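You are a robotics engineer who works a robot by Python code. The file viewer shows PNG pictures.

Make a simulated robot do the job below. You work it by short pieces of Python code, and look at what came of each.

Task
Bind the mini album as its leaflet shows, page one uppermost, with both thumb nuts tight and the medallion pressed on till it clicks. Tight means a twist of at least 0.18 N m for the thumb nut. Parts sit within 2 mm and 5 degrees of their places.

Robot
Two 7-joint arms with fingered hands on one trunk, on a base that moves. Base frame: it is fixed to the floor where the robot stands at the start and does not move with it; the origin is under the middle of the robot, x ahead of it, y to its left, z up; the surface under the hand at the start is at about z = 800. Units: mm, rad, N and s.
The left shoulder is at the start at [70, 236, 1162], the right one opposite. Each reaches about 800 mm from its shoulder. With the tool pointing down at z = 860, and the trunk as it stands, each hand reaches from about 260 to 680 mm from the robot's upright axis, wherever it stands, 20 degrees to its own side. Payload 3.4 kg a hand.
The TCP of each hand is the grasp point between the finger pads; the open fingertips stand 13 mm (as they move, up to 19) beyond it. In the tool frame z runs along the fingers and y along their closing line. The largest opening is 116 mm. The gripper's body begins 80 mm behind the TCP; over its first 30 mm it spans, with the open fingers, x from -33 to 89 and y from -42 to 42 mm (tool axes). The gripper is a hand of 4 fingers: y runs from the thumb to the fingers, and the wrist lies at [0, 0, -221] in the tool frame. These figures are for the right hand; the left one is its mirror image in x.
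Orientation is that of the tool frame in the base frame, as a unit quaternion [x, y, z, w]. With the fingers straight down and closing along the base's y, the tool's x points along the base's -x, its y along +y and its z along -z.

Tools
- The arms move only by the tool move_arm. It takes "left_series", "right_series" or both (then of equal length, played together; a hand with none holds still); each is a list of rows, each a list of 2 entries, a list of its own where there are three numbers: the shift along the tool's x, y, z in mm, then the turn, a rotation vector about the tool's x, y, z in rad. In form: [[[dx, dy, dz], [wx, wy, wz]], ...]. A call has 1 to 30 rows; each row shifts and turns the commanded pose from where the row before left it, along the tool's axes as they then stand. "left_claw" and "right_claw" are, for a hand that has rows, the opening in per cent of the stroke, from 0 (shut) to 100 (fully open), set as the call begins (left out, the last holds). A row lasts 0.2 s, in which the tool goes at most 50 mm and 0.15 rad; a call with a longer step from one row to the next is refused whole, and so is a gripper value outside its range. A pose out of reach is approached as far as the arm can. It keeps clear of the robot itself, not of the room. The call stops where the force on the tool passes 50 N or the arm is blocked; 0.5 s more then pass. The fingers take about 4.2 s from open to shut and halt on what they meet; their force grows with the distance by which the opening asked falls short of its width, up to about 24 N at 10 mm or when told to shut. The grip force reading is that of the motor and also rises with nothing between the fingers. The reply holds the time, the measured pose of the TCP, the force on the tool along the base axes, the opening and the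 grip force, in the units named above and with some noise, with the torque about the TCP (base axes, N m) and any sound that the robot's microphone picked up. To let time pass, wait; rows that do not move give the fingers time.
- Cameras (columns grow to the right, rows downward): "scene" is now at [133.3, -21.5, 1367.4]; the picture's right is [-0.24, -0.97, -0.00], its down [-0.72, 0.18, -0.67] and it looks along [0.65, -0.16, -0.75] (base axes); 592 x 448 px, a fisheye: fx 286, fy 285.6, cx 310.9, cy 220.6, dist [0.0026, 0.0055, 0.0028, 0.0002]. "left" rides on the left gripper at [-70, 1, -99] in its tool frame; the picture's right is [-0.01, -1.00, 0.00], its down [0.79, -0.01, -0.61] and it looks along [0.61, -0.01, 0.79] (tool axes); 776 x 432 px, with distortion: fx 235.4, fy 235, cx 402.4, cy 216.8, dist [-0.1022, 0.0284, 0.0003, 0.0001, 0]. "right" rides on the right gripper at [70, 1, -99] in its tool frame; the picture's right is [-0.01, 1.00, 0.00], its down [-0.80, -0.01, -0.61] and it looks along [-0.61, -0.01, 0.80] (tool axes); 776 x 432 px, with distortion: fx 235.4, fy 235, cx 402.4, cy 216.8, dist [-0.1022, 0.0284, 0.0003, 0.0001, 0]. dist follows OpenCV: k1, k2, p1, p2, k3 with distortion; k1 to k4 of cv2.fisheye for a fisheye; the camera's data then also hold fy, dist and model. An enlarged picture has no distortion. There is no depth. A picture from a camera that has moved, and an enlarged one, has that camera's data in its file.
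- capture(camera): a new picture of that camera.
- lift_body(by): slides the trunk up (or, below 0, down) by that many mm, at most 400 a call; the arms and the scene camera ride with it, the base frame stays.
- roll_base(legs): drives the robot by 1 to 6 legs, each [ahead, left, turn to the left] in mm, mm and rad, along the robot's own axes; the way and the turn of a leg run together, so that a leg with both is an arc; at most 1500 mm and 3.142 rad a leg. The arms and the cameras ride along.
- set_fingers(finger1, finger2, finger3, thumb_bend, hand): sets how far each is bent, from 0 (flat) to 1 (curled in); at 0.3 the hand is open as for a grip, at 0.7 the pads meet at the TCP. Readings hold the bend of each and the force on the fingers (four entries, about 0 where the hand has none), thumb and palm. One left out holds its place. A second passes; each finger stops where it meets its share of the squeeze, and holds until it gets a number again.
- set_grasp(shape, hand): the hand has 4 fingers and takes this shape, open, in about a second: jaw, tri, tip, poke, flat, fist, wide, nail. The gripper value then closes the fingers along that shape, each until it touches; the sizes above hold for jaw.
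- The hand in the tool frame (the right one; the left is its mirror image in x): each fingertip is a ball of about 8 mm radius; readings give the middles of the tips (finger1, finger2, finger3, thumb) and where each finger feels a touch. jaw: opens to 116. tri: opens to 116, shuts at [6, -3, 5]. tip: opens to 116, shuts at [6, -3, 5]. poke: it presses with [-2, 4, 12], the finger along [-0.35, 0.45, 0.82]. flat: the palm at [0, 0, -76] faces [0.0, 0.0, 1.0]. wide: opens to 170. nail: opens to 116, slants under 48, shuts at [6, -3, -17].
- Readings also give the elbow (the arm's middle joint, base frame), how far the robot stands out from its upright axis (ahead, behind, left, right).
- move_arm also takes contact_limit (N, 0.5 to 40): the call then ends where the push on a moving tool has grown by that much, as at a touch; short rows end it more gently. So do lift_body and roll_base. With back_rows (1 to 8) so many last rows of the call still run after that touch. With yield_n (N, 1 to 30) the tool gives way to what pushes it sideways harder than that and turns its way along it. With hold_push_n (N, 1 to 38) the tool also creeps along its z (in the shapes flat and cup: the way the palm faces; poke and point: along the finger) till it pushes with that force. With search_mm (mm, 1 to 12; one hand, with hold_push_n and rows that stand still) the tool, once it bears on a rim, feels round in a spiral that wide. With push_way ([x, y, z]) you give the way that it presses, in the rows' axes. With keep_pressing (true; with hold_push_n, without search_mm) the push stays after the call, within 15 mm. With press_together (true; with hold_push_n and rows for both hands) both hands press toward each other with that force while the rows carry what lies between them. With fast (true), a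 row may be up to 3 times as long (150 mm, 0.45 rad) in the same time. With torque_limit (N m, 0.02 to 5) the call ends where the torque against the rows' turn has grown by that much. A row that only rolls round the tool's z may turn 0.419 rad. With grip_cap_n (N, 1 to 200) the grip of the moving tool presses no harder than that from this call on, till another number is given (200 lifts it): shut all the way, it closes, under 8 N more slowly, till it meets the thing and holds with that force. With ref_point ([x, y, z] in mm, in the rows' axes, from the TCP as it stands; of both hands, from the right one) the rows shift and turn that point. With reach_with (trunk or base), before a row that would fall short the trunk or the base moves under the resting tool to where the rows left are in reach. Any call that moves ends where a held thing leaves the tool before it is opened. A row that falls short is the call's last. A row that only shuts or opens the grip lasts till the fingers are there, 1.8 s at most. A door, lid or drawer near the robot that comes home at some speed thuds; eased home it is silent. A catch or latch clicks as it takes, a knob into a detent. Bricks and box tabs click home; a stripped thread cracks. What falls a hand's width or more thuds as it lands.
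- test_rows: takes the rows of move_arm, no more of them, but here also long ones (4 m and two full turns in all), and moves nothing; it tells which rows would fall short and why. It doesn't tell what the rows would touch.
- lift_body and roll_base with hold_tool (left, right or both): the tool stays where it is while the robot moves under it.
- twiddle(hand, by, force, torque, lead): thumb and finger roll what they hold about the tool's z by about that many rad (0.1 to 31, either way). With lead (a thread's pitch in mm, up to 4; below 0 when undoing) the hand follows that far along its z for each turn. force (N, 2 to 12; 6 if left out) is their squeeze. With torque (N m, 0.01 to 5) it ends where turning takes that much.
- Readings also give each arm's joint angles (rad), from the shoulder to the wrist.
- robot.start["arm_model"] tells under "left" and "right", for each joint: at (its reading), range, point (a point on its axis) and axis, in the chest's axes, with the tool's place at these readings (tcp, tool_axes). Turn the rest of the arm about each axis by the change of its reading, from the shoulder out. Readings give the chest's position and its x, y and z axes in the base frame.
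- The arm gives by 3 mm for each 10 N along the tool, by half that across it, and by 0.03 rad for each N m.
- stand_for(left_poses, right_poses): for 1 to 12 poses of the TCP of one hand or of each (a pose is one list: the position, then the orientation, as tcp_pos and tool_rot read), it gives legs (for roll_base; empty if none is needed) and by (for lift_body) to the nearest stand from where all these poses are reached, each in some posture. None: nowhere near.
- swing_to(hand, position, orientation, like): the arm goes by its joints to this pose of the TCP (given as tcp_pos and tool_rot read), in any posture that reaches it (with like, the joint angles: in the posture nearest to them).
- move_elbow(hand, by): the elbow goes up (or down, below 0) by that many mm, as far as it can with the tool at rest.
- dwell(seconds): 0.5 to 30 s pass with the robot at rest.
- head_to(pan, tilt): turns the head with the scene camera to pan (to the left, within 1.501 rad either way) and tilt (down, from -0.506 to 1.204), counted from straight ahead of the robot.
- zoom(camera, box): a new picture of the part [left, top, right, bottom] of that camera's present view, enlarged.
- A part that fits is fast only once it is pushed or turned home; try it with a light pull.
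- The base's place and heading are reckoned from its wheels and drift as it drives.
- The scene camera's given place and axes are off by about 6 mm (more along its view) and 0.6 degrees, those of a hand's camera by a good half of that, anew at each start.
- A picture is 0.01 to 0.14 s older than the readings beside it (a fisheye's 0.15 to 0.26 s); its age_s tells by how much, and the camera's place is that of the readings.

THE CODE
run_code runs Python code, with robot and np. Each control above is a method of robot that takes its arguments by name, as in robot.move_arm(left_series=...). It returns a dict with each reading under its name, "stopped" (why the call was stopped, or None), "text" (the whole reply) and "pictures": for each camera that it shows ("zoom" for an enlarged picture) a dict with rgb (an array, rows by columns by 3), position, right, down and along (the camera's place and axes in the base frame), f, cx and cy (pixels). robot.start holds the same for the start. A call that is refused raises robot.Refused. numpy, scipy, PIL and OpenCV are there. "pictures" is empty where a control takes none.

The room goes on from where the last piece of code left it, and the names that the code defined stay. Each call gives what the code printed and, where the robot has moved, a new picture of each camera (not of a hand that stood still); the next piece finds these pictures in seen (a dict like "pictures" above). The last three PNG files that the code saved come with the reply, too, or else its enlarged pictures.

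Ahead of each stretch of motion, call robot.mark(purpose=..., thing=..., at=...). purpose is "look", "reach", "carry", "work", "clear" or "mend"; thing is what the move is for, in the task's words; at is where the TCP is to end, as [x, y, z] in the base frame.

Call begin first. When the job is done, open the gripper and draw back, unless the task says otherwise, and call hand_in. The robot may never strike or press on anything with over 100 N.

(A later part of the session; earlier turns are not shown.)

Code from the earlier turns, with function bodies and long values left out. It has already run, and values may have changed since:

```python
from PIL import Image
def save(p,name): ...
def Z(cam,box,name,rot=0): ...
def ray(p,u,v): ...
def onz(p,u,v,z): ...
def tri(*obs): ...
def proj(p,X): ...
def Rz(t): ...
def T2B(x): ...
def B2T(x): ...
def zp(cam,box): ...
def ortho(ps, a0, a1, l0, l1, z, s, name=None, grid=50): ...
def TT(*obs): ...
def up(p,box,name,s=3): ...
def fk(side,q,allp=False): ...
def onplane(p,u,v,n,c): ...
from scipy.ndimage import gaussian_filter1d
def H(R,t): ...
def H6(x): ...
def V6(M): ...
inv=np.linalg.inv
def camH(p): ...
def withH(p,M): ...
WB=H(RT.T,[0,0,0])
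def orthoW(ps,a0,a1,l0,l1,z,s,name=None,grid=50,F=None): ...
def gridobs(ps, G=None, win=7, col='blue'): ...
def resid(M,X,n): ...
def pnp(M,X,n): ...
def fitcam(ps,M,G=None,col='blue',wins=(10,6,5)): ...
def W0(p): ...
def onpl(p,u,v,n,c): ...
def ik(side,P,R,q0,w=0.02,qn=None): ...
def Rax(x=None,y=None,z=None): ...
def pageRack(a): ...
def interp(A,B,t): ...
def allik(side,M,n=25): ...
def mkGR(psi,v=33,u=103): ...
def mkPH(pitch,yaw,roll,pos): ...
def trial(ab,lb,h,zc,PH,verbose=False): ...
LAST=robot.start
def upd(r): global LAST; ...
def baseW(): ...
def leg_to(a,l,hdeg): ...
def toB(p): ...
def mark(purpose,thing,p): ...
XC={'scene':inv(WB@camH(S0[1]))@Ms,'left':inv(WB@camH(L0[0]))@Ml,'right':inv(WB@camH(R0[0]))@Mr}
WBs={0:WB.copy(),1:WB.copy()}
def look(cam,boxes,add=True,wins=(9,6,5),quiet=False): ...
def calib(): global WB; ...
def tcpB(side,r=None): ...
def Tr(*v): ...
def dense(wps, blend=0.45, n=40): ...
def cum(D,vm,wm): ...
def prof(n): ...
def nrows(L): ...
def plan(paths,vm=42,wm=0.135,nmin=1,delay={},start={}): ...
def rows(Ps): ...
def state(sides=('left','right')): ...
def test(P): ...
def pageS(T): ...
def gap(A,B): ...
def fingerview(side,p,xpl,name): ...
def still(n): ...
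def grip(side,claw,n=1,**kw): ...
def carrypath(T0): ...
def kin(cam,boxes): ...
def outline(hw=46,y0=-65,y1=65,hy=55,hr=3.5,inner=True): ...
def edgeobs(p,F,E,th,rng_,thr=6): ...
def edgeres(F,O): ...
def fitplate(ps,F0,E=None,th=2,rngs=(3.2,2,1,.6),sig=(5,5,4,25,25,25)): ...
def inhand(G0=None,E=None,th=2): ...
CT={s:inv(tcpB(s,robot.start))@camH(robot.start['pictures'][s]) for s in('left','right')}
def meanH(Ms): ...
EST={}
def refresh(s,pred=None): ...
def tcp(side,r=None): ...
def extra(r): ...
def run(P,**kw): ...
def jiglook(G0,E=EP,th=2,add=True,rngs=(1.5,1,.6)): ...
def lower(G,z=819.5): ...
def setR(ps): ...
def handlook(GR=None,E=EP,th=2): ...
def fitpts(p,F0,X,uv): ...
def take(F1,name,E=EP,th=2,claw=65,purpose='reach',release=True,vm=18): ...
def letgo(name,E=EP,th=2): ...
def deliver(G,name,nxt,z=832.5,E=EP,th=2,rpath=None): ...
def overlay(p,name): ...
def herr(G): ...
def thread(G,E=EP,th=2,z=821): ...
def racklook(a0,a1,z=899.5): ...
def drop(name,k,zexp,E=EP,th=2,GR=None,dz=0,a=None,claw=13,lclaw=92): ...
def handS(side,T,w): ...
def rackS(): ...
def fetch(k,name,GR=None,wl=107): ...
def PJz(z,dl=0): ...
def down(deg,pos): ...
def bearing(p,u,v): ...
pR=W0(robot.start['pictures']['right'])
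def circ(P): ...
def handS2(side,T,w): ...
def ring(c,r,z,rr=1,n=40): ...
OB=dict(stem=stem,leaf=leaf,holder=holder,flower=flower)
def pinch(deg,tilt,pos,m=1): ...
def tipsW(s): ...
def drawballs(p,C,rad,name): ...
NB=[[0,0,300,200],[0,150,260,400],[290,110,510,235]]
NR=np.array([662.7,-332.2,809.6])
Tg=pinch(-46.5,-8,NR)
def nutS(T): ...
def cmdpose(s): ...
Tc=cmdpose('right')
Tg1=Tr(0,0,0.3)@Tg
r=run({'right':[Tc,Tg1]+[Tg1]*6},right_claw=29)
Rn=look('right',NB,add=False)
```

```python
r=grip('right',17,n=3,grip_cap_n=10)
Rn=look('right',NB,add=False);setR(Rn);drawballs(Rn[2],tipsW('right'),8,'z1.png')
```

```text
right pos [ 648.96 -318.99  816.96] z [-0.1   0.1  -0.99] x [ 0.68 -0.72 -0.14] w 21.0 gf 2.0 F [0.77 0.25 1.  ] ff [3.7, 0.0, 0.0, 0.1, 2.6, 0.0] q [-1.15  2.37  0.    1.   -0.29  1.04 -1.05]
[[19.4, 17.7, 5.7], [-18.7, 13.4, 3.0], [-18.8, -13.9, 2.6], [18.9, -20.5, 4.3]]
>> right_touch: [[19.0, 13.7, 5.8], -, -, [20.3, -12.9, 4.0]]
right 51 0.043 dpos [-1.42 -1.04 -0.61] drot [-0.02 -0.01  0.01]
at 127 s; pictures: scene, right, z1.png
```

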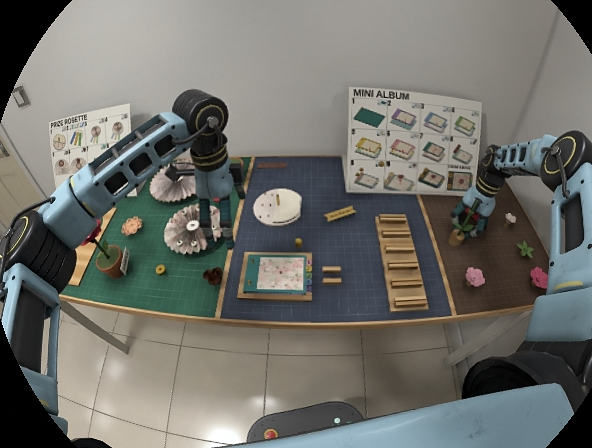

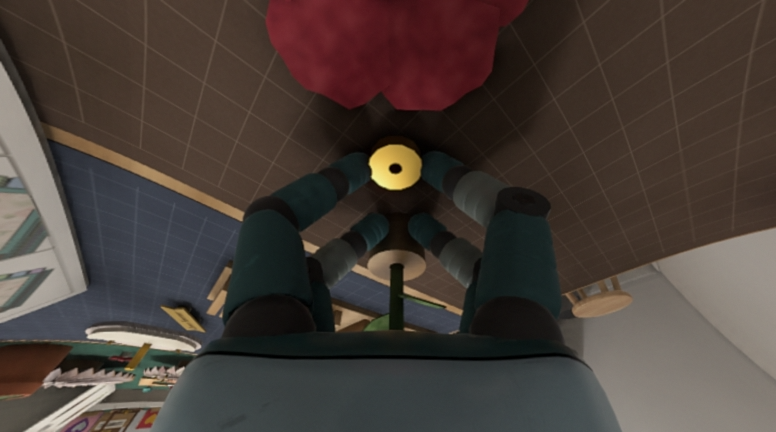

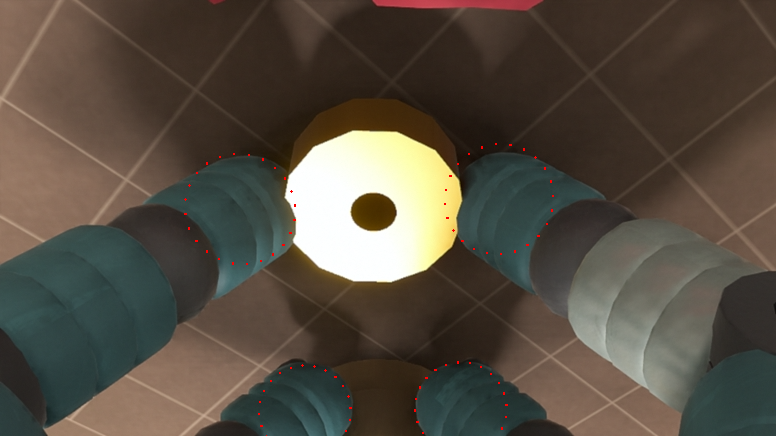

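```python
T0=tcp('right');NUTR=inv(T0)@Tr(662.7,-332.2,800)   # nut frame (bottom centre) in the tool
Bw=baseW();park=Bw@pinch(5,-8,[400,-200,905])
mark('carry','thumb nut',park[:3,3])
r=run(plan({'right':[Tr(3,-11,24)@T0,Tr(4,-32,72)@T0]},vm=14))
if r['right_finger forces'][0]>1 and not r['stopped']:
    T1=tcp('right');m1=interp(T1,park,.15);m1[:3,3]=[640,-365,1020];m2=interp(T1,park,.7);m2[:3,3]=[510,-170,1000]
    P=plan({'right':[m1,m2,park]},vm=38)
    print({k:round(min(gap(handS2('right',T,20),o) for T in P['right']),1) for k,o in OB.items()})
    t=robot.test_rows(right_series=rows(P['right']))['text'];print(t)
a=Z('right',[290,110,510,235],'z1.png')
```

```text
right 8 rows; err [ 0.43 -0.47 -0.02 -0.03 -0.08 -0.01]
right pos [ 653.62 -350.93  889.12] z [-0.1   0.1  -0.99] x [ 0.68 -0.72 -0.15] w 21.3 gf 2.6 F [ 1.28  1.27 -0.5 ] ff [3.1, 0.1, 0.1, 0.0, 3.0, 0.1] q [-0.99  2.34 -0.06  0.93 -0.33  1.22 -1.08]
>> right_touch: [[17.2, 12.3, 5.2], -, -, [20.4, -13.0, 4.4]]
{'stem': np.float64(30.6), 'leaf': np.float64(24.0), 'holder': np.float64(54.8), 'flower': np.float64(44.1)}
every row is in reach
right fingertips at the last pose, as now bent (base frame): [[443.0, -239.0, 905.0], [407.0, -231.0, 912.0], [409.0, -204.0, 912.0], [447.0, -203.0, 906.0]]
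z1.png 3.34 times; it has an f, cx and cy of its own (436, 776, 3)
at 130 s; pictures: scene, right, z1.png
```

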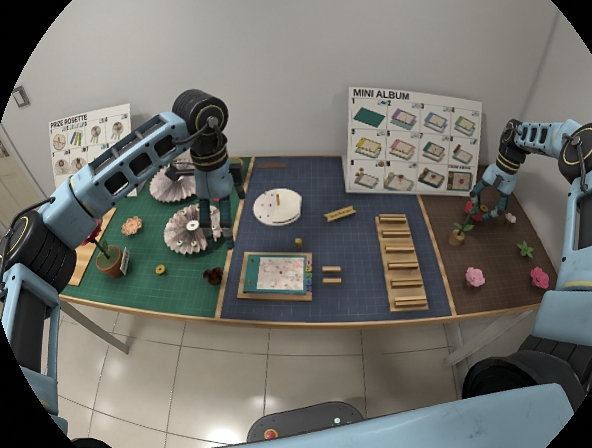

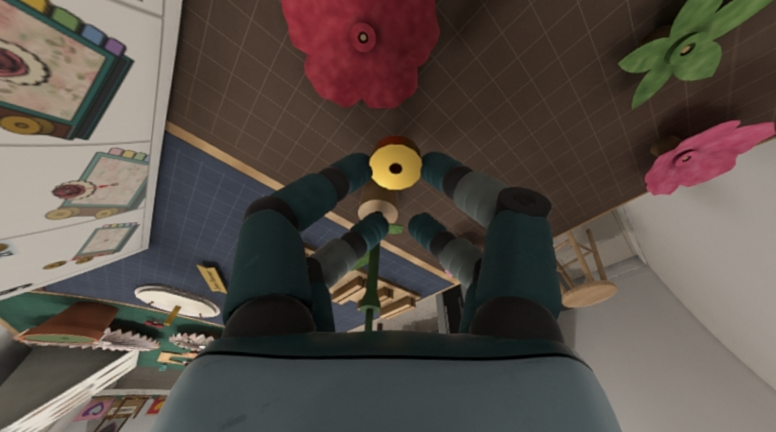

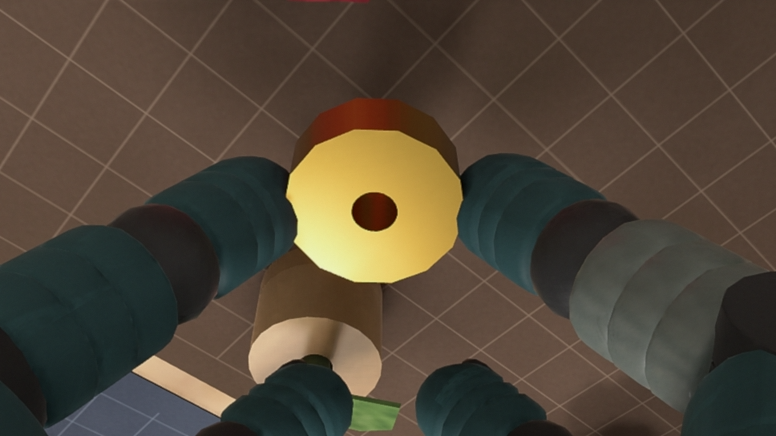

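```python
T1=tcp('right');m1=interp(T1,park,.25);m1[:3,3]=[490,-380,905]
P=plan({'right':[m1,park]},vm=36)
g={k:round(min(gap(handS2('right',T,20),o) for T in P['right']),1) for k,o in OB.items()};print(g)
t=robot.test_rows(right_series=rows(P['right']))['text'];print(t)
if t.startswith('every row') and min(g.values())>12:
    r=run(P);a=Z('right',[290,110,510,235],'z1.png')
```

```text
{'stem': np.float64(12.8), 'leaf': np.float64(14.7), 'holder': np.float64(53.6), 'flower': np.float64(44.1)}
every row is in reach
right fingertips at the last pose, as now bent (base frame): [[443.0, -239.0, 905.0], [407.0, -231.0, 912.0], [409.0, -204.0, 912.0], [447.0, -203.0, 906.0]]
right 16 rows; err [-0.81  0.05 -0.16 -0.15 -0.09 -0.09]
right pos [481.99 -20.15 913.34] z [-0.13 -0.05 -0.99] x [ 0.93  0.33 -0.14] w 21.7 gf 4.5 F [ 0.57 -0.51  0.2 ] ff [2.2, 0.0, 0.1, 0.0, 2.2, 0.1] q [-0.79  2.42  0.63  2.09 -1.08  1.12 -0.73]
>> right_touch: [[17.4, 12.5, 5.1], -, -, [19.8, -12.4, 4.1]]
z1.png 3.34 times; it has an f, cx and cy of its own (436, 776, 3)
at 134 s; pictures: scene, right, z1.png
```

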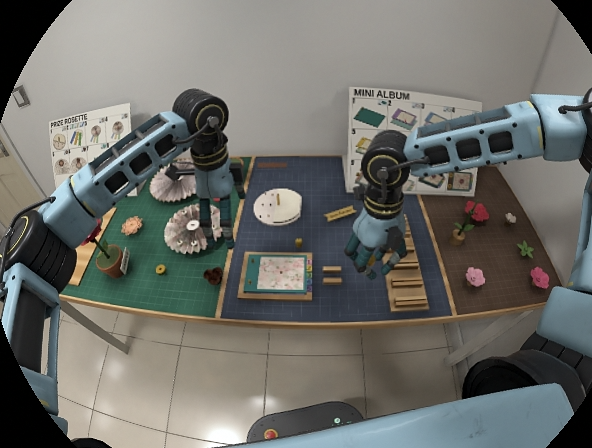

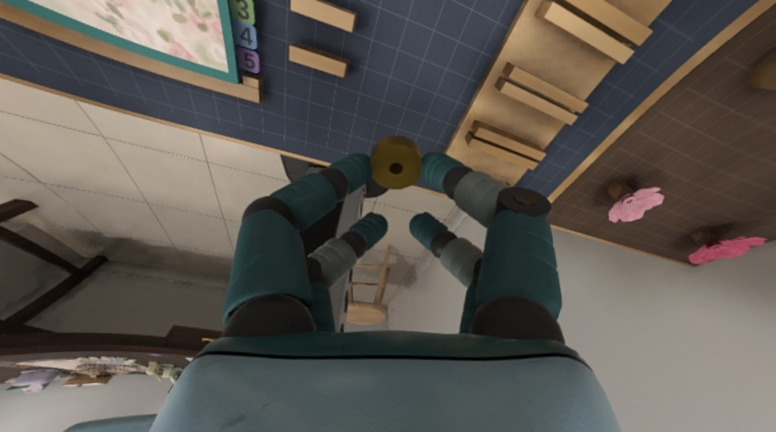

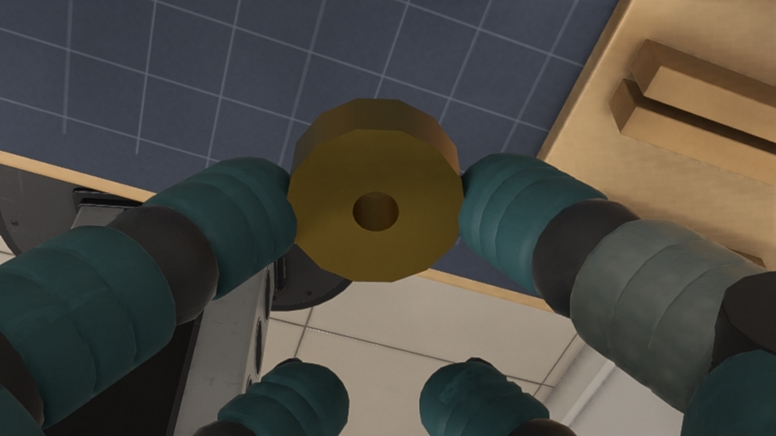

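```python
r=grip('right',12,n=1,grip_cap_n=8)
a=Z('right',[290,110,510,235],'z1.png')
if r['right_finger forces'][0]>2:
    mark('reach','spine strip',[929,224,800])
    r=upd(robot.set_grasp(shape='nail',hand='left'));print(r['left_fingertips'])
    calib()
    lg=leg_to(335,112,-5);print(lg)
    r=upd(robot.roll_base(legs=[lg]));extra(r);STAND=2;WBs[2]=WB.copy()
    refresh('left');refresh('right');state();print(V6(baseW()))
    S=look('scene',[[200,170,330,290],[300,170,430,290],[200,280,420,400]],add=False,wins=(10,7,5))
    orthoW(S,440,1000,-240,320,800,1.5,'z2.png')
```

```text
right pos [481.99 -20.15 913.34] z [-0.13 -0.05 -0.99] x [ 0.93  0.33 -0.14] w 20.8 gf 3.8 F [ 0.97 -0.65 -0.6 ] ff [3.6, 0.1, 0.0, 0.0, 3.5, 0.0] q [-0.79  2.42  0.63  2.09 -1.08  1.11 -0.73]
[[19.4, 17.7, 5.7], [-18.2, 12.3, 2.6], [-19.0, -11.8, 1.7], [19.0, -18.7, 3.7]]
>> right_touch: [[18.2, 12.3, 4.8], -, -, [20.0, -12.9, 4.6]]
z1.png 3.34 times; it has an f, cx and cy of its own (436, 776, 3)
[[-18.6, 65.8, 3.2], [18.7, 65.5, 5.6], [19.0, -65.2, 4.7], [-17.1, -66.0, 4.9]]
WB [ 2.48 -2.63  0.18  0.    0.   25.1 ] sd z 0.21 rms 1.69
scene [-2.84 -0.29 -6.84 -0.06  0.4   0.06] [0.54 0.53 0.53]
left [-1.55  2.9   2.76 -0.18 -0.13  0.07] [0.15 0.16 0.21]
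right [ 2.44  2.1  -3.39 -0.33 -0.04  0.05] [0.15 0.19 0.19]
[275.44390829759027, 9.649565669125879, -0.3402275734854264]
>> right_touch: [[17.9, 12.5, 4.3], -, -, [20.5, -13.3, 3.7]]
left pos [863.33 118.15 961.62] z [-0.  0. -1.] x [-0.34 -0.94 -0.  ] w 115.8 gf 0.1 F [ 0.22 -0.23  0.2 ] ff [0.0, 0.1, 0.1, 0.0, 0.0, 0.0] q [ 1.53  0.31 -1.4   1.35 -1.64  1.72  0.77]
right pos [ 697.04 -121.82  914.4 ] z [-0.14 -0.   -0.99] x [ 0.99  0.   -0.14] w 20.8 gf 3.4 F [ 0.49  1.55 -1.3 ] ff [3.5, 0.1, 0.1, 0.0, 3.6, 0.0] q [-0.79  2.41  0.63  2.09 -1.08  1.11 -0.73]
[339.81 112.93   0.18   0.     0.    -0.09]
scene 412 0.128 dpos [ 3.55 -2.1  -0.96] drot [-0.18 -0.33 -0.35]
at 138 s; pictures: scene, right, left, z1.png, z2.png
```

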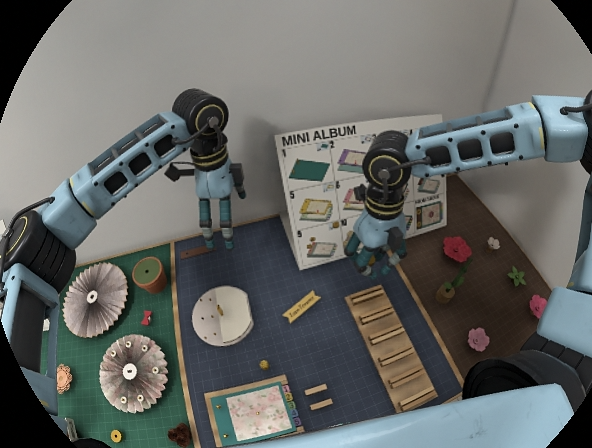

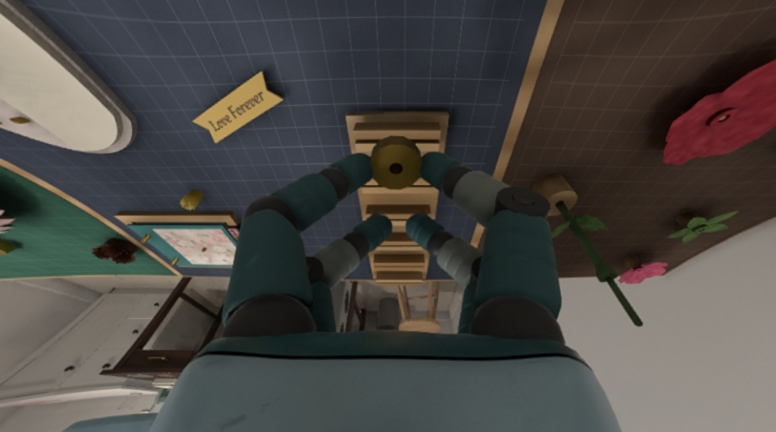

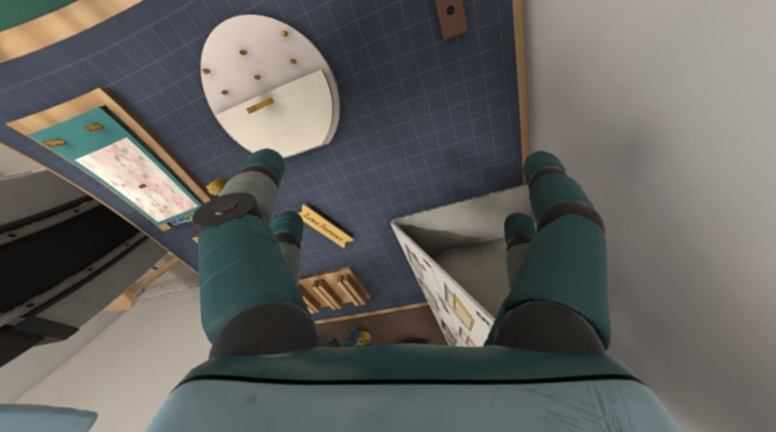

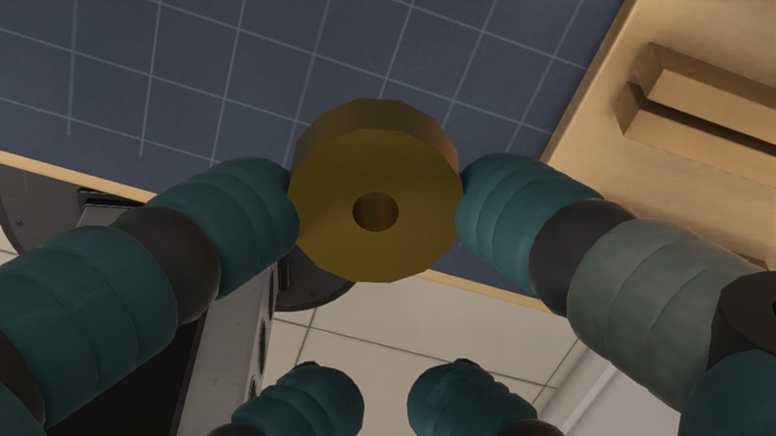

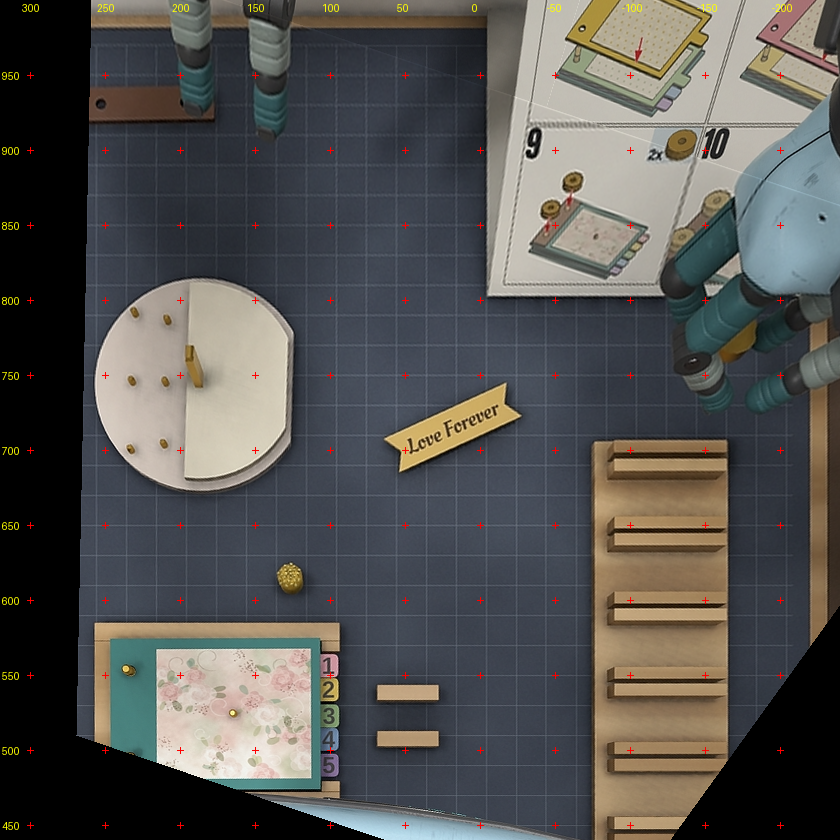

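```python
def relocate(S):
    global WB
    N=camH(zp('scene',[200,200,260,260]));D=camH(S[0])@inv(XC['scene'])@inv(N)
    yaw=np.arctan2(D[1,0],D[0,0]);c=camH(S[0])[:3,3];cb=(N@XC['scene'])[:3,3];t=c-Rz(yaw)@cb
    WBs[STAND]=H(Rz(yaw),[t[0],t[1],WB[2,3]]);WB=WBs[STAND]
def setL(ps): EST['left']=inv(WB)@camH(ps[0])@inv(CT['left']@XC['left'])
relocate(S)
S=look('scene',[[170,200,300,330],[250,240,380,350],[180,320,340,420],[330,310,470,420],[440,0,560,125]])
L=look('left',[[40,0,260,130],[320,0,540,130],[280,110,530,260]])
R=look('right',[[100,0,340,150],[300,0,540,130],[150,100,360,220]])
calib();setL(L);setR(R)
g=np.asarray(S[4]['rgb']).astype(float);Image.fromarray(np.clip((g-100)*2.5+100,0,255).astype(np.uint8)).save('z1.png')
g=g.mean(2)
for v in(60,150,250,330):
    f=gaussian_filter1d(g[v-1:v+2].mean(0),1.2)-gaussian_filter1d(g[v-1:v+2].mean(0),8);u=np.argmin(f[20:-20])+20;o,b=bearing(S[4],u,v)
    k=np.tan(np.radians(b));print(u,v,o,b,'a_wall',(o[1]-k*o[0]-83.65)/(-0.7316-k),(o[1]-k*o[0]-275.27)/(-0.9246-k))
```

```text
scene 443 0.085 dpos [ 0.24  0.1  -0.8 ] drot [-0.19 -0.01  0.  ]
left 163 0.055 dpos [-4.4   0.73 -0.96] drot [ 0.01  0.09 -0.01]
right 116 0.044 dpos [-4.34  1.51 -0.37] drot [ 0.07 -0.07 -0.05]
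WB [ 2.67 -7.51  0.2   0.    0.   25.59] sd z 0.21 rms 1.68
scene [-2.88 -0.74 -6.28 -0.09  0.39  0.06] [0.48 0.52 0.55]
left [-1.53  2.89  2.84 -0.17 -0.13  0.06] [0.15 0.15 0.21]
right [ 2.36  2.06 -3.36 -0.32 -0.04  0.04] [0.14 0.18 0.19]
387 60 [470.27  83.86] -54.297145787463414 a_wall 991.9517445149914 991.5805452300162
338 150 [470.27  83.86] -54.26890509076541 a_wall 993.0976094726578 993.200387741692
284 250 [470.27  83.86] -54.25916429064329 a_wall 993.4936449296002 993.7609248214228
241 330 [470.27  83.86] -54.264128324519554 a_wall 993.2917687389182 993.4751511214668
at 138 s; pictures: z1.png
```

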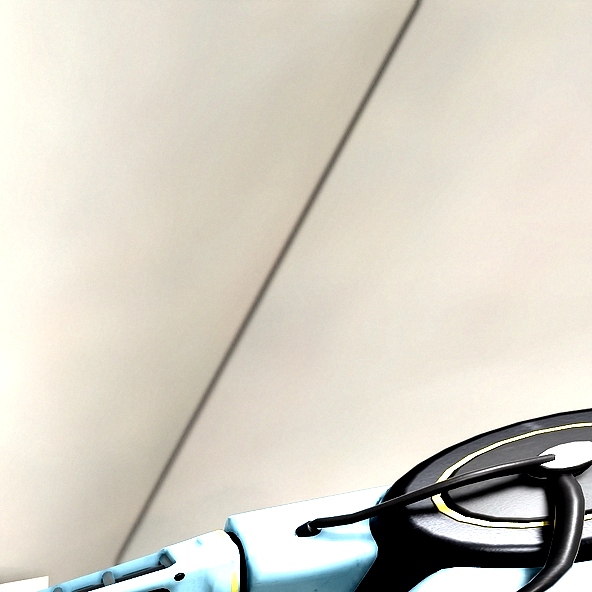

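```python
Tp=down(-89.2,[895,224,865])
P=plan({'left':[Tp]},vm=14)
t=robot.test_rows(left_series=rows(P['left']+[down(-89.2,[925,224,830]),down(-89.2,[929,224,800])]))['text'];print(t)
mark('reach','spine strip',[929,224,800])
if t.startswith('every row'):
    r=run(P,left_claw=28);print(r['left_fingertips'])
    L=look('left',[[100,60,330,200],[300,60,600,200],[330,200,500,340],[150,120,660,350]]);setL(L)
    fingerview('left',L[3],-19,'z1.png')
    S=look('scene',[[120,190,240,310],[250,240,380,350],[180,320,340,420]],add=False);save(S[0],'z2.png')
    R=look('right',[[100,0,340,150],[300,0,540,130],[0,0,200,200]],add=False)
```

```text
every row is in reach
left fingertips at the last pose, as now bent (base frame): [[883.0, -148.0, 796.0], [867.0, -182.0, 795.0], [987.0, -237.0, 794.0], [1003.0, -204.0, 794.0]]
left 13 rows; err [ 0.07 -0.83  0.31 -0.14  0.07  0.1 ]
left pos [895.83 223.94 864.69] z [-0. -0. -1.] x [ 0.01 -1.    0.  ] w 31.9 gf 0.1 F [-0.24 -0.89  1.  ] ff [0.1, 0.0, 0.0, 0.1, 0.1, 0.0] q [ 1.37  0.56 -1.46  1.36 -1.74  1.54  0.9 ]
>> right_touch: [[17.6, 11.7, 5.0], -, -, [19.7, -12.2, 3.1]]
[[-19.6, 23.2, -17.7], [18.7, 24.0, -16.4], [18.9, -24.0, -17.4], [-17.4, -23.3, -18.2]]
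left 185 0.111 dpos [-1.05  0.36 -0.84] drot [ 0.16  0.05 -0.03]
scene 305 0.074 dpos [-1.67  0.71 -0.27] drot [ 0.07 -0.03 -0.01]
right 148 0.045 dpos [-0.9   0.31 -0.17] drot [ 0.05 -0.07 -0.05]
at 142 s; pictures: scene, left, z1.png, z2.png
```

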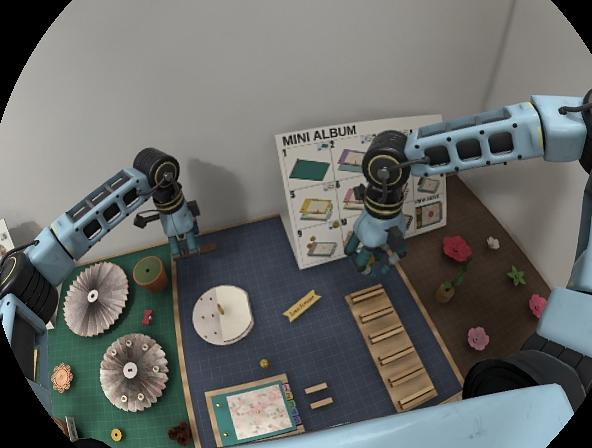

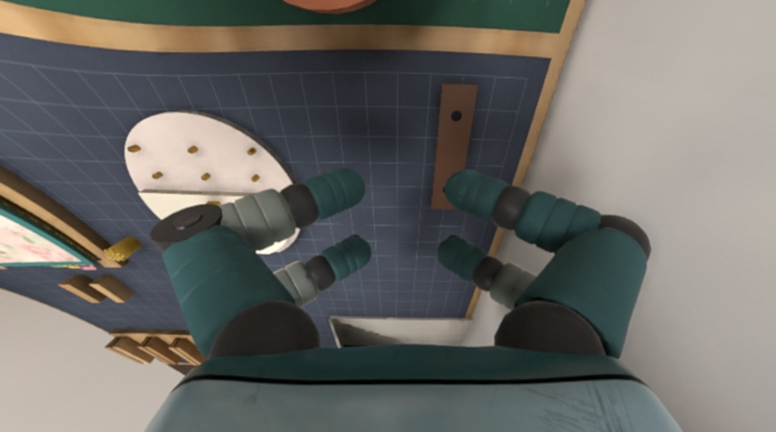

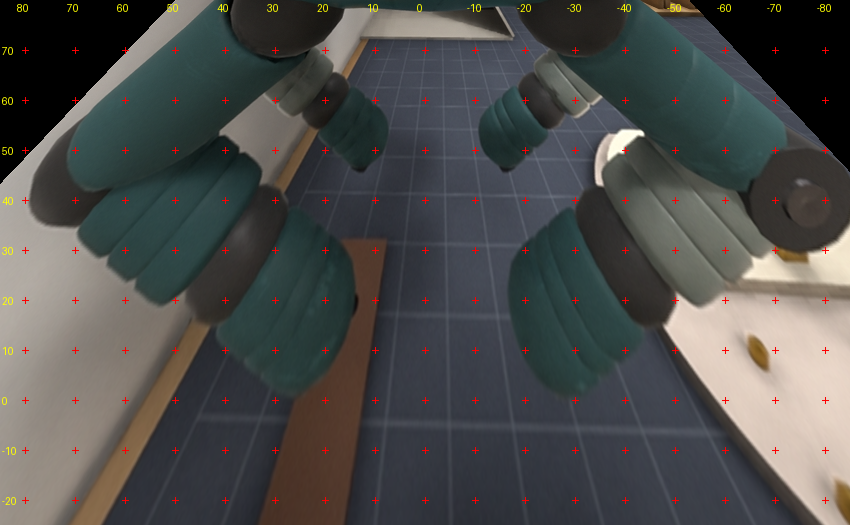

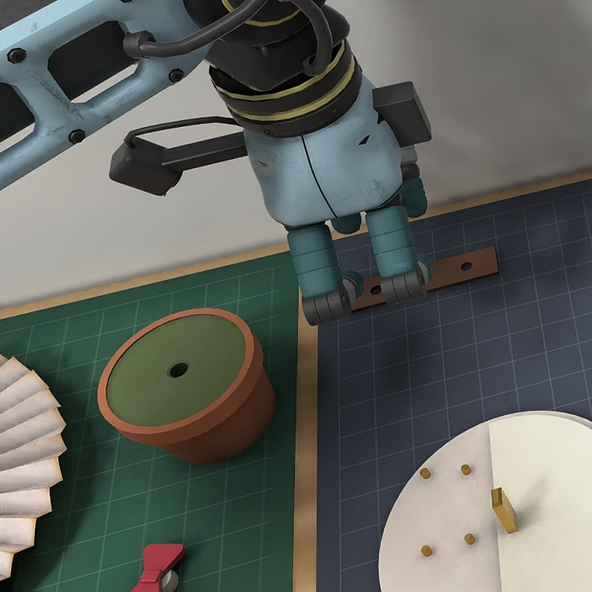

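```python
Ls=withH(zp('left',[400,75,510,215]),camH(L[0]));orthoW([Ls],905,955,170,280,803.3,6,'z2.png',grid=5)
Tg=down(-89.4,[917.3,224,798])
r=run(plan({'left':[down(-89.4,[916,224,838]),Tg]},vm=14),left_claw=36,contact_limit=4);print(r['left_fingertips'])
LS=[[100,40,330,200],[300,40,600,200],[330,200,500,340],[280,60,530,330]]
L=look('left',LS,wins=(7,5,4));setL(L);state(['left']);print(tipsW('left'));drawballs(L[3],tipsW('left'),8,'z1.png')
```

```text
left 8 rows; err [ 0.77  0.19 -0.16  0.11 -0.09 -0.04]
left pos [917.12 223.23 798.16] z [ 0.  0. -1.] x [ 0.01 -1.   -0.  ] w 41.3 gf 0.0 F [ 0.04 -0.31  0.2 ] ff [0.0, 0.0, 0.0, 0.0, 0.0, 0.0] q [ 1.28  0.45 -1.5   1.15 -1.8   1.41  0.8 ]
>> right_touch: [[18.9, 11.2, 5.2], -, -, [20.0, -14.9, 5.0]]
[[-18.9, 27.3, -15.0], [18.6, 27.0, -14.5], [19.1, -27.3, -15.7], [-17.7, -27.0, -14.8]]
left 111 0.061 dpos [-0.26 -0.39  0.22] drot [ 0.08  0.01 -0.02]
left pos [917.1  222.77 798.08] z [ 0.    0.01 -1.  ] x [ 0.01 -1.   -0.01] w 41.3 gf 0.0 F [ 0.04 -0.31  0.2 ] ff [0.0, 0.0, 0.0, 0.0, 0.0, 0.0] q [ 1.28  0.45 -1.5   1.15 -1.8   1.41  0.8 ]
[[889.52 241.26 813.07]
 [890.28 203.77 812.38]
 [944.57 203.92 813.78]
 [943.83 240.72 813.07]]
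at 145 s; pictures: scene, left, z2.png, z1.png
```

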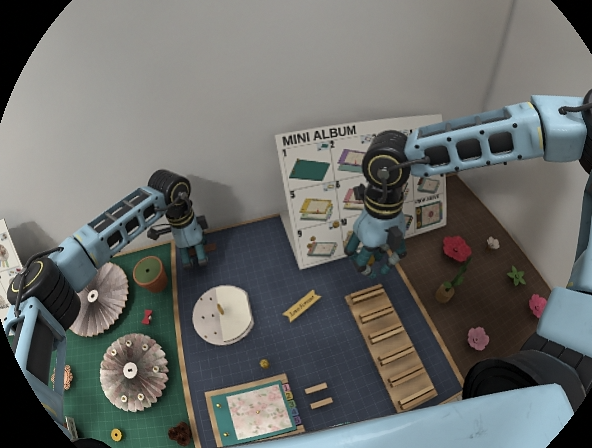

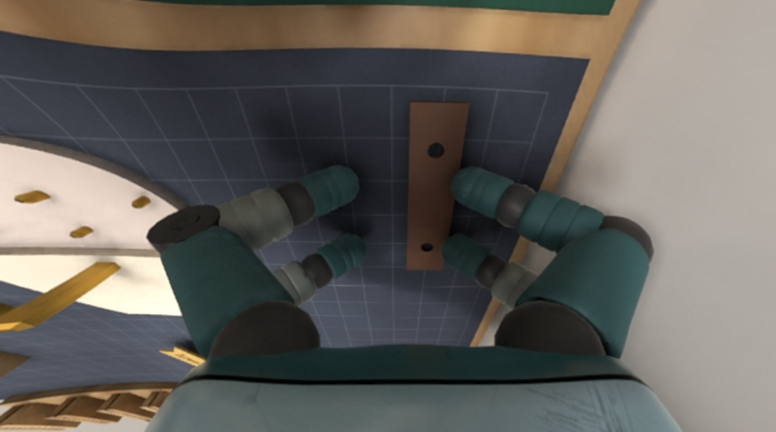

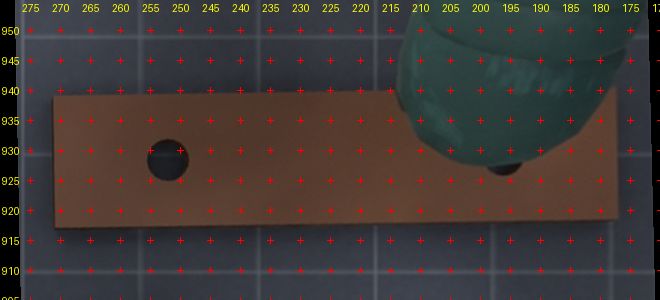

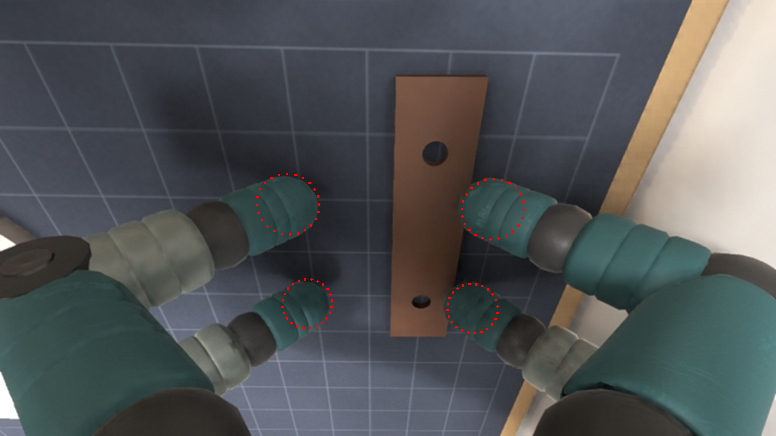

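```python
def lrep(r):
    refresh('left');state(['left']);print(r['left_fingertips'],r.get('left_touch'),r.get('left_mean force'));extra(r)
r=upd(robot.move_arm(left_series=[[[-1,0,1.5],[0,0,0]],[[0,0,1.2],[0,0,0]]]+still(4),hold_push_n=3));lrep(r)
L=look('left',LS,wins=(7,5,4),add=False);setL(L);print(tipsW('left'));save(L[3],'z1.png')
r=upd(robot.move_arm(left_series=[[[0,0,1.2],[0,0,0]],[[0,0,1.0],[0,0,0]]]+still(5),left_claw=27,hold_push_n=3,grip_cap_n=5));lrep(r)
L=look('left',LS,wins=(7,5,4),add=False);setL(L);print(tipsW('left'));save(L[3],'z2.png')
```

```text
left pos [917.   222.94 794.58] z [ 0.01  0.   -1.  ] x [ 0.01 -1.   -0.  ] w 41.6 gf 0.0 F [ 0.12 -0.72  2.2 ] ff [0.1, 0.0, 1.2, 0.0, 1.2, 0.1] q [ 1.27  0.45 -1.5   1.15 -1.8   1.4   0.8 ]
[[-18.9, 27.3, -15.0], [18.6, 27.0, -14.5], [19.1, -27.3, -15.7], [-17.7, -27.0, -14.8]] [None, None, [19.5, -23.9, -8.7], [-15.6, -25.1, -6.9]] [0.12, -0.02, 2.91]
>> left_touch: [-, -, [19.5, -23.9, -8.7], [-15.6, -25.1, -6.9]]
>> right_touch: [[17.4, 11.5, 5.6], -, -, [20.0, -13.9, 5.1]]
left 97 0.054 dpos [-0.69  0.93 -1.22] drot [ 0.09 -0.03  0.02]
[[889.56 242.35 808.85]
 [890.32 204.86 808.16]
 [944.62 205.02 809.71]
 [943.87 241.82 809.  ]]
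STOPPED: stopped in row 5 (left hand): the held thing left the tool; the commanded pose is now the measured one
left pos [916.24 222.48 792.14] z [ 0.  0. -1.] x [ 0.01 -1.   -0.  ] w 31.4 gf 0.1 F [ 1.07 -0.15 -0.1 ] ff [0.0, 0.2, 0.3, 0.1, 0.4, 0.1] q [ 1.27  0.45 -1.5   1.14 -1.8   1.4   0.8 ]
[[-18.6, 22.5, -18.0], [19.3, 23.2, -17.9], [19.1, -22.6, -17.5], [-18.5, -23.6, -17.5]] [None, None, [22.3, -20.6, -7.8], None] [0.23, -0.33, 0.03]
>> left_touch: [-, -, [22.3, -20.6, -7.8], -]
>> right_touch: [[18.7, 11.4, 4.6], -, -, [19.6, -14.6, 5.0]]
>> stopped in row 5 (left hand): the held thing left the tool; the commanded pose is now the measured one
left 85 0.057 dpos [-0.07  2.22  0.6 ] drot [0.12 0.05 0.01]
[[893.84 242.39 809.24]
 [893.59 204.49 808.94]
 [939.38 205.23 808.75]
 [939.94 242.84 808.96]]
at 149 s; pictures: scene, left, z1.png, z2.png
```

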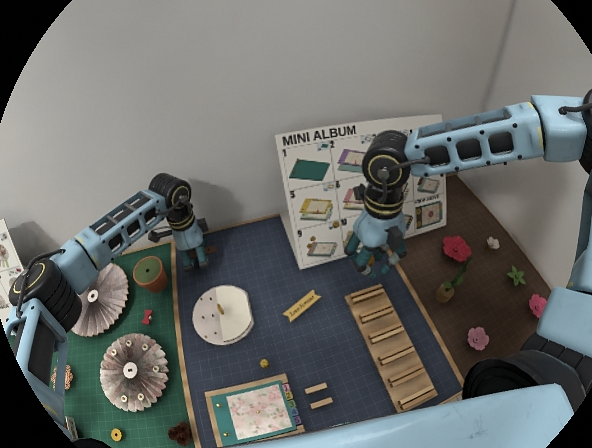

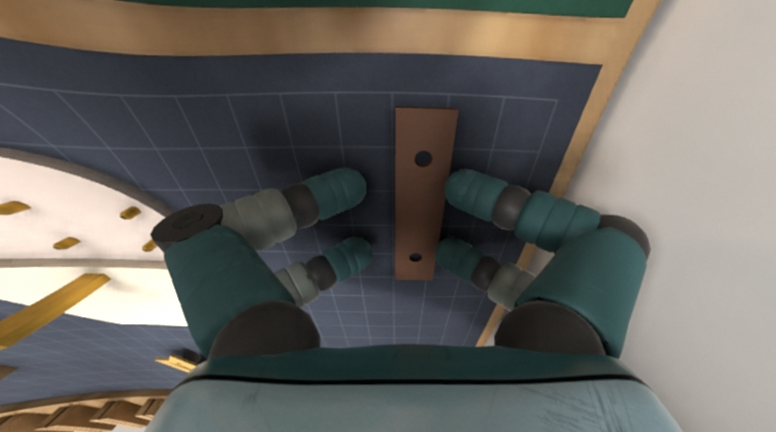

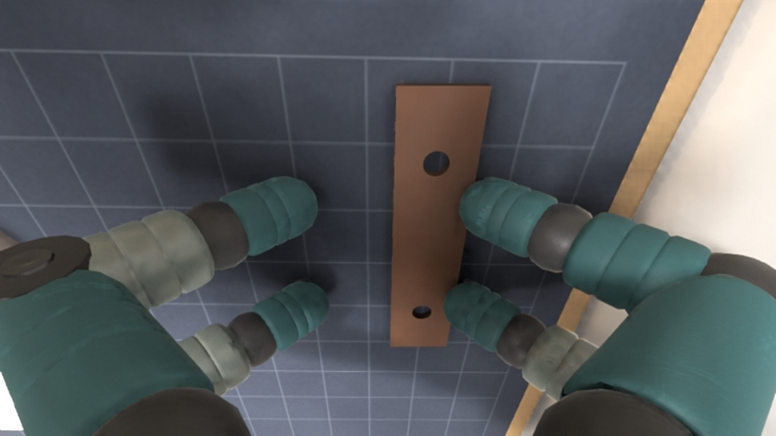

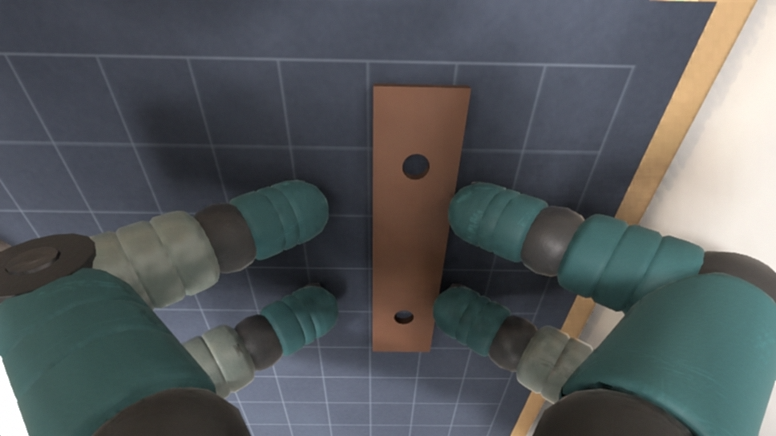

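```python
r=upd(robot.move_arm(left_series=[[[0,0,0.7],[0,0,0]]]+still(3),hold_push_n=3));lrep(r)
r=upd(robot.move_arm(left_series=still(8),left_claw=0,hold_push_n=3,grip_cap_n=5));lrep(r)
L=look('left',LS,wins=(7,5,4),add=False);setL(L);print(tipsW('left'));save(L[3],'z1.png')
```

```text
left pos [916.41 222.44 792.39] z [ 0.  0. -1.] x [ 0.01 -1.   -0.  ] w 30.7 gf 0.1 F [-0.1  -0.71  4.4 ] ff [1.3, 0.8, 0.5, 0.0, 2.2, 0.0] q [ 1.27  0.45 -1.5   1.14 -1.8   1.4   0.8 ]
[[-18.8, 23.2, -17.4], [19.1, 24.1, -17.3], [18.4, -24.0, -17.0], [-19.8, -22.5, -17.6]] [[-17.7, 21.3, -8.2], [20.9, 22.4, -7.9], [20.9, -22.4, -7.6], [-24.0, -21.8, -7.8]] [-0.19, 0.57, 3.77]
>> left_touch: [[-17.7, 21.3, -8.2], [20.9, 22.4, -7.9], [20.9, -22.4, -7.6], [-24.0, -21.8, -7.8]]
>> right_touch: [[17.7, 13.5, 5.3], -, -, [20.2, -12.3, 4.0]]
left pos [916.32 222.3  792.63] z [ 0.  0. -1.] x [ 0.01 -1.   -0.  ] w 12.1 gf 5.3 F [0.01 0.67 3.4 ] ff [5.4, 3.9, 4.5, 0.1, 4.0, 0.1] q [ 1.27  0.45 -1.5   1.14 -1.8   1.4   0.8 ]
[[-18.7, 13.6, -17.7], [19.4, 13.2, -18.1], [19.3, -14.0, -18.3], [-19.7, -12.8, -18.4]] [[-21.9, 12.1, -9.9], [15.4, 10.7, -10.2], [21.0, -11.4, -9.3], [-14.2, -9.9, -8.4]] [-0.41, -0.21, 2.85]
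>> left_touch: [[-21.9, 12.1, -9.9], [15.4, 10.7, -10.2], [21.0, -11.4, -9.3], [-14.2, -9.9, -8.4]]
>> right_touch: [[17.6, 11.9, 5.4], -, -, [19.9, -13.0, 4.4]]
left 84 0.053 dpos [0.02 2.19 0.64] drot [0.13 0.04 0.01]
[[902.87 242.37 809.5 ]
 [903.76 204.28 809.68]
 [930.95 204.73 810.  ]
 [929.25 243.71 810.32]]
at 153 s; pictures: scene, left, z1.png
```

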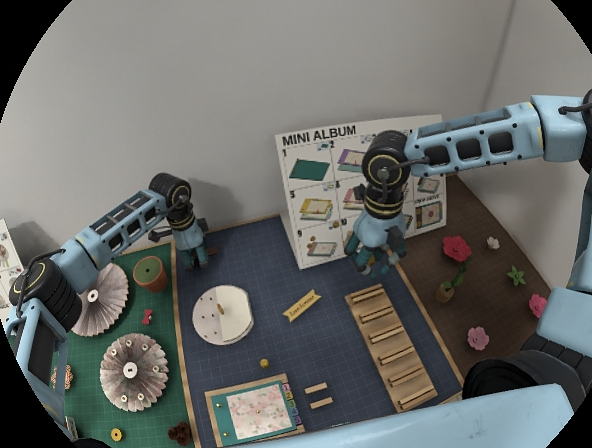

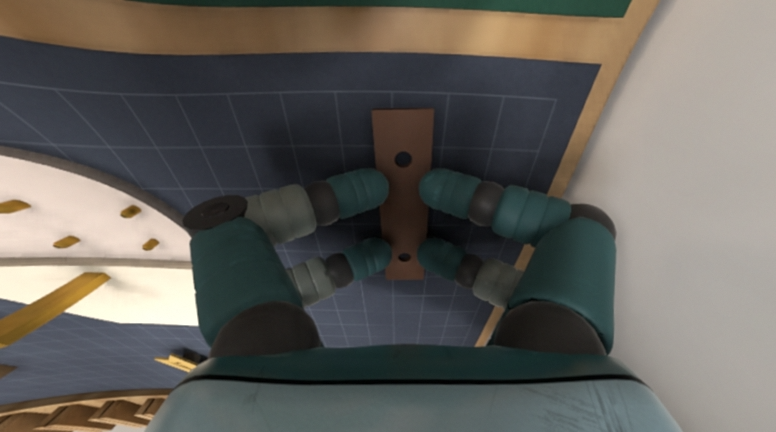

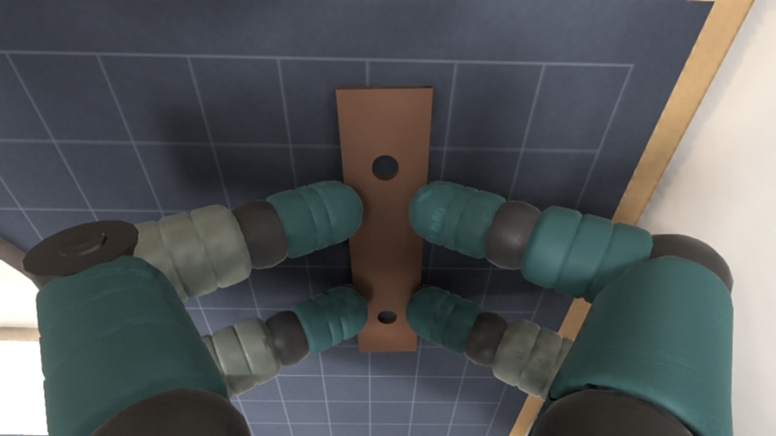

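```python
# strip frame shares the page convention: holes at (+-28, 55)
ES=outline(47,44,66);ES=ES[~((ES[:,3]!=0)&(np.abs(ES[:,1]-55)>10)&(np.abs(np.abs(ES[:,0])-19)<13))]
Fs0=Tr(916.5,224,801.6)@H(Rz(np.radians(90.6)),[0,0,0])@Tr(0,-55,0)
Fs=fitplate(L[3:4],Fs0,ES,3,rngs=(2,1,.6),sig=(5,5,.3,1,1,25));GS=inv(Fs)@tcp('left')
orthoW(L[3:4],-55,55,30,80,1.5,5,'z2.png',grid=5,F=Fs)
mark('carry','spine strip',[522,229,810])
r=upd(robot.move_arm(left_series=[[[0,0,-4],[0,0,0]],[[0,0.5,-8],[0,0,0]],[[0,1,-8],[0,0,0]]]));lrep(r)
L=look('left',LS,wins=(7,5,4),add=False);setL(L);save(L[3],'z1.png')
Fs=fitplate(L[3:4],tcp('left')@inv(GS),ES,3,rngs=(2,1,.6),sig=(5,5,2,5,5,25))
```

```text
plate fit n 93 inl 66 med 0.072 d [ 0.4   1.05 -0.26 -0.   -0.5   1.34]
left pos [915.42 224.12 810.37] z [ 0.  0. -1.] x [ 0.01 -1.   -0.  ] w 12.6 gf 5.1 F [ 0.05  0.13 -0.6 ] ff [3.6, 3.3, 3.3, 0.1, 3.7, 0.1] q [ 1.29  0.47 -1.49  1.19 -1.79  1.44  0.82]
[[-18.7, 13.6, -17.7], [19.4, 13.2, -18.1], [19.3, -14.0, -18.3], [-19.7, -12.8, -18.4]] [[-19.7, 11.3, -9.4], [18.5, 11.0, -10.6], [18.3, -11.0, -9.9], [-18.2, -10.4, -8.2]] None
>> left_touch: [[-19.7, 11.3, -9.4], [18.5, 11.0, -10.6], [18.3, -11.0, -9.9], [-18.2, -10.4, -8.2]]
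>> right_touch: [[17.7, 12.6, 4.9], -, -, [19.6, -13.7, 3.9]]
left 114 0.073 dpos [-0.42  0.02  0.27] drot [-0.   -0.07  0.1 ]
plate fit n 91 inl 67 med 0.064 d [-0.68  0.06 -0.17 -0.01  0.02 -0.67]
at 154 s; pictures: scene, left, z2.png, z1.png
```

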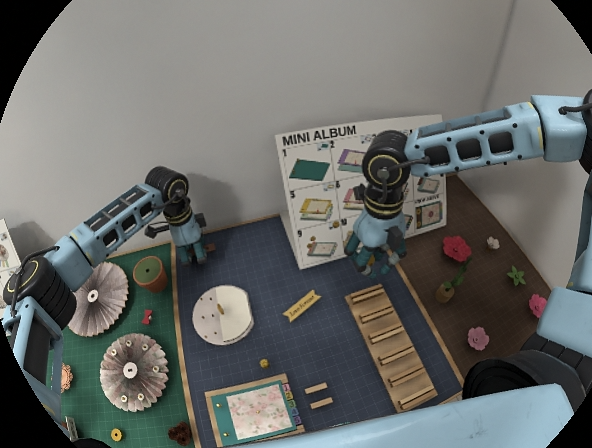

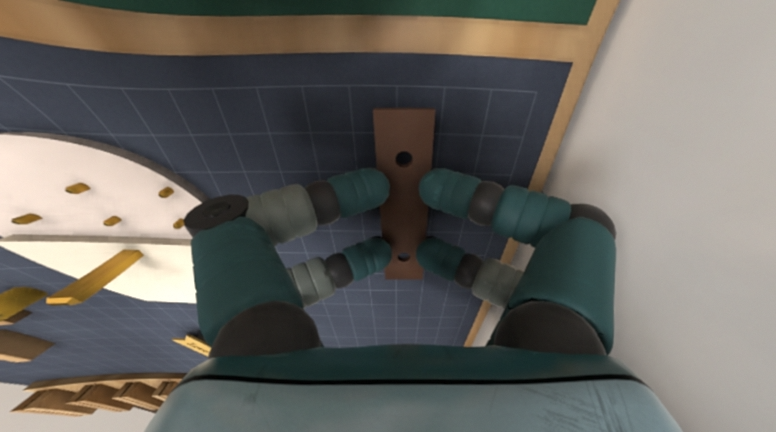

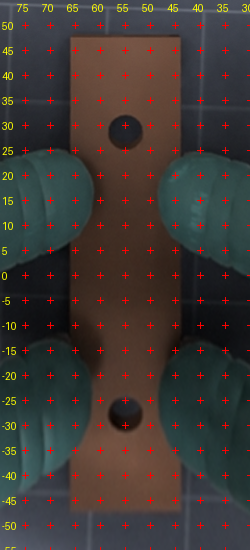

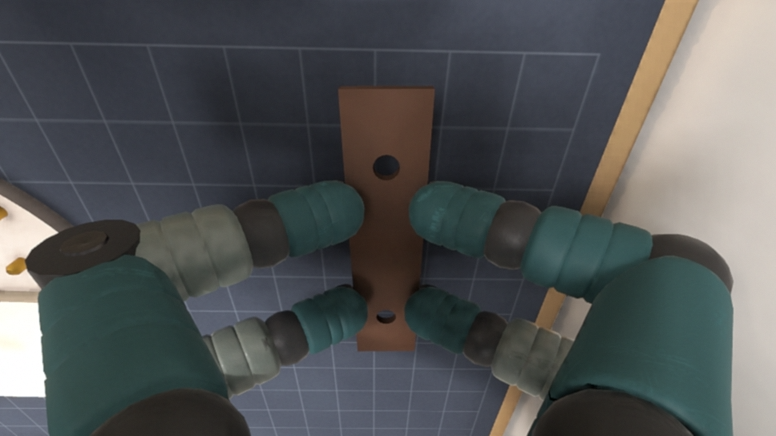

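```python
GS=inv(Fs)@tcp('left')
print('medallion',onz(pR,655,297,812),'nutL',onz(pR,624,240,812))
up(pR,(600,220,776,340),'z1.png',5)
def trial3(ab,lb,h,zc=1147):
    C=H(Rz(np.radians(h)),[ab,lb,zc]);Ci=inv(C);out=[]
    for side,seq in(('right',[pinch(0,-8,[494,229,835])]),('left',[down(0,[522,229,810]),pinch(0,0,[525,470,810],-1),pinch(0,0,[550,229,830],-1),down(0,[660,820,812]),down(-60,[522,162,830])])):
        q=np.array(LAST[side+'_joint angles'])
        for T in seq:
            T=Ci@T;q,e,mg=ik(side,T[:3,3],T[:3,:3],q);out.append((round(mg if e<.01 else -e,2),round(q[3],2)))
    return np.array(out).T
for st in[(170,300,-5),(170,330,0),(150,360,-5),(160,380,0),(150,380,-10)]: print(st);print(trial3(*st))
```

```text
medallion [643.95 822.26 812.  ] nutL [518.64 460.9  812.  ]
(170, 300, -5)
[[-0.45  0.    0.21  0.    0.69  0.33]
 [ 2.25  1.74  2.21  1.6   1.21  1.49]]
(170, 330, 0)
[[-0.08  0.    0.16  0.    0.67  0.11]
 [ 2.23  1.53  2.09  1.38  1.23  1.23]]
(150, 360, -5)
[[-0.12  0.    0.11  0.    0.68  0.09]
 [ 2.14  1.43  2.06  1.27  1.31  1.09]]
(160, 380, 0)
[[ 0.08  0.    0.08  0.07  0.67 -0.17]
 [ 2.24  1.25  1.98  1.07  1.32  1.05]]
(150, 380, -10)
[[-0.22  0.    0.04  0.    0.7   0.14]
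 [ 2.12  1.44  2.12  1.3   1.44  1.1 ]]
at 154 s; pictures: z1.png
```

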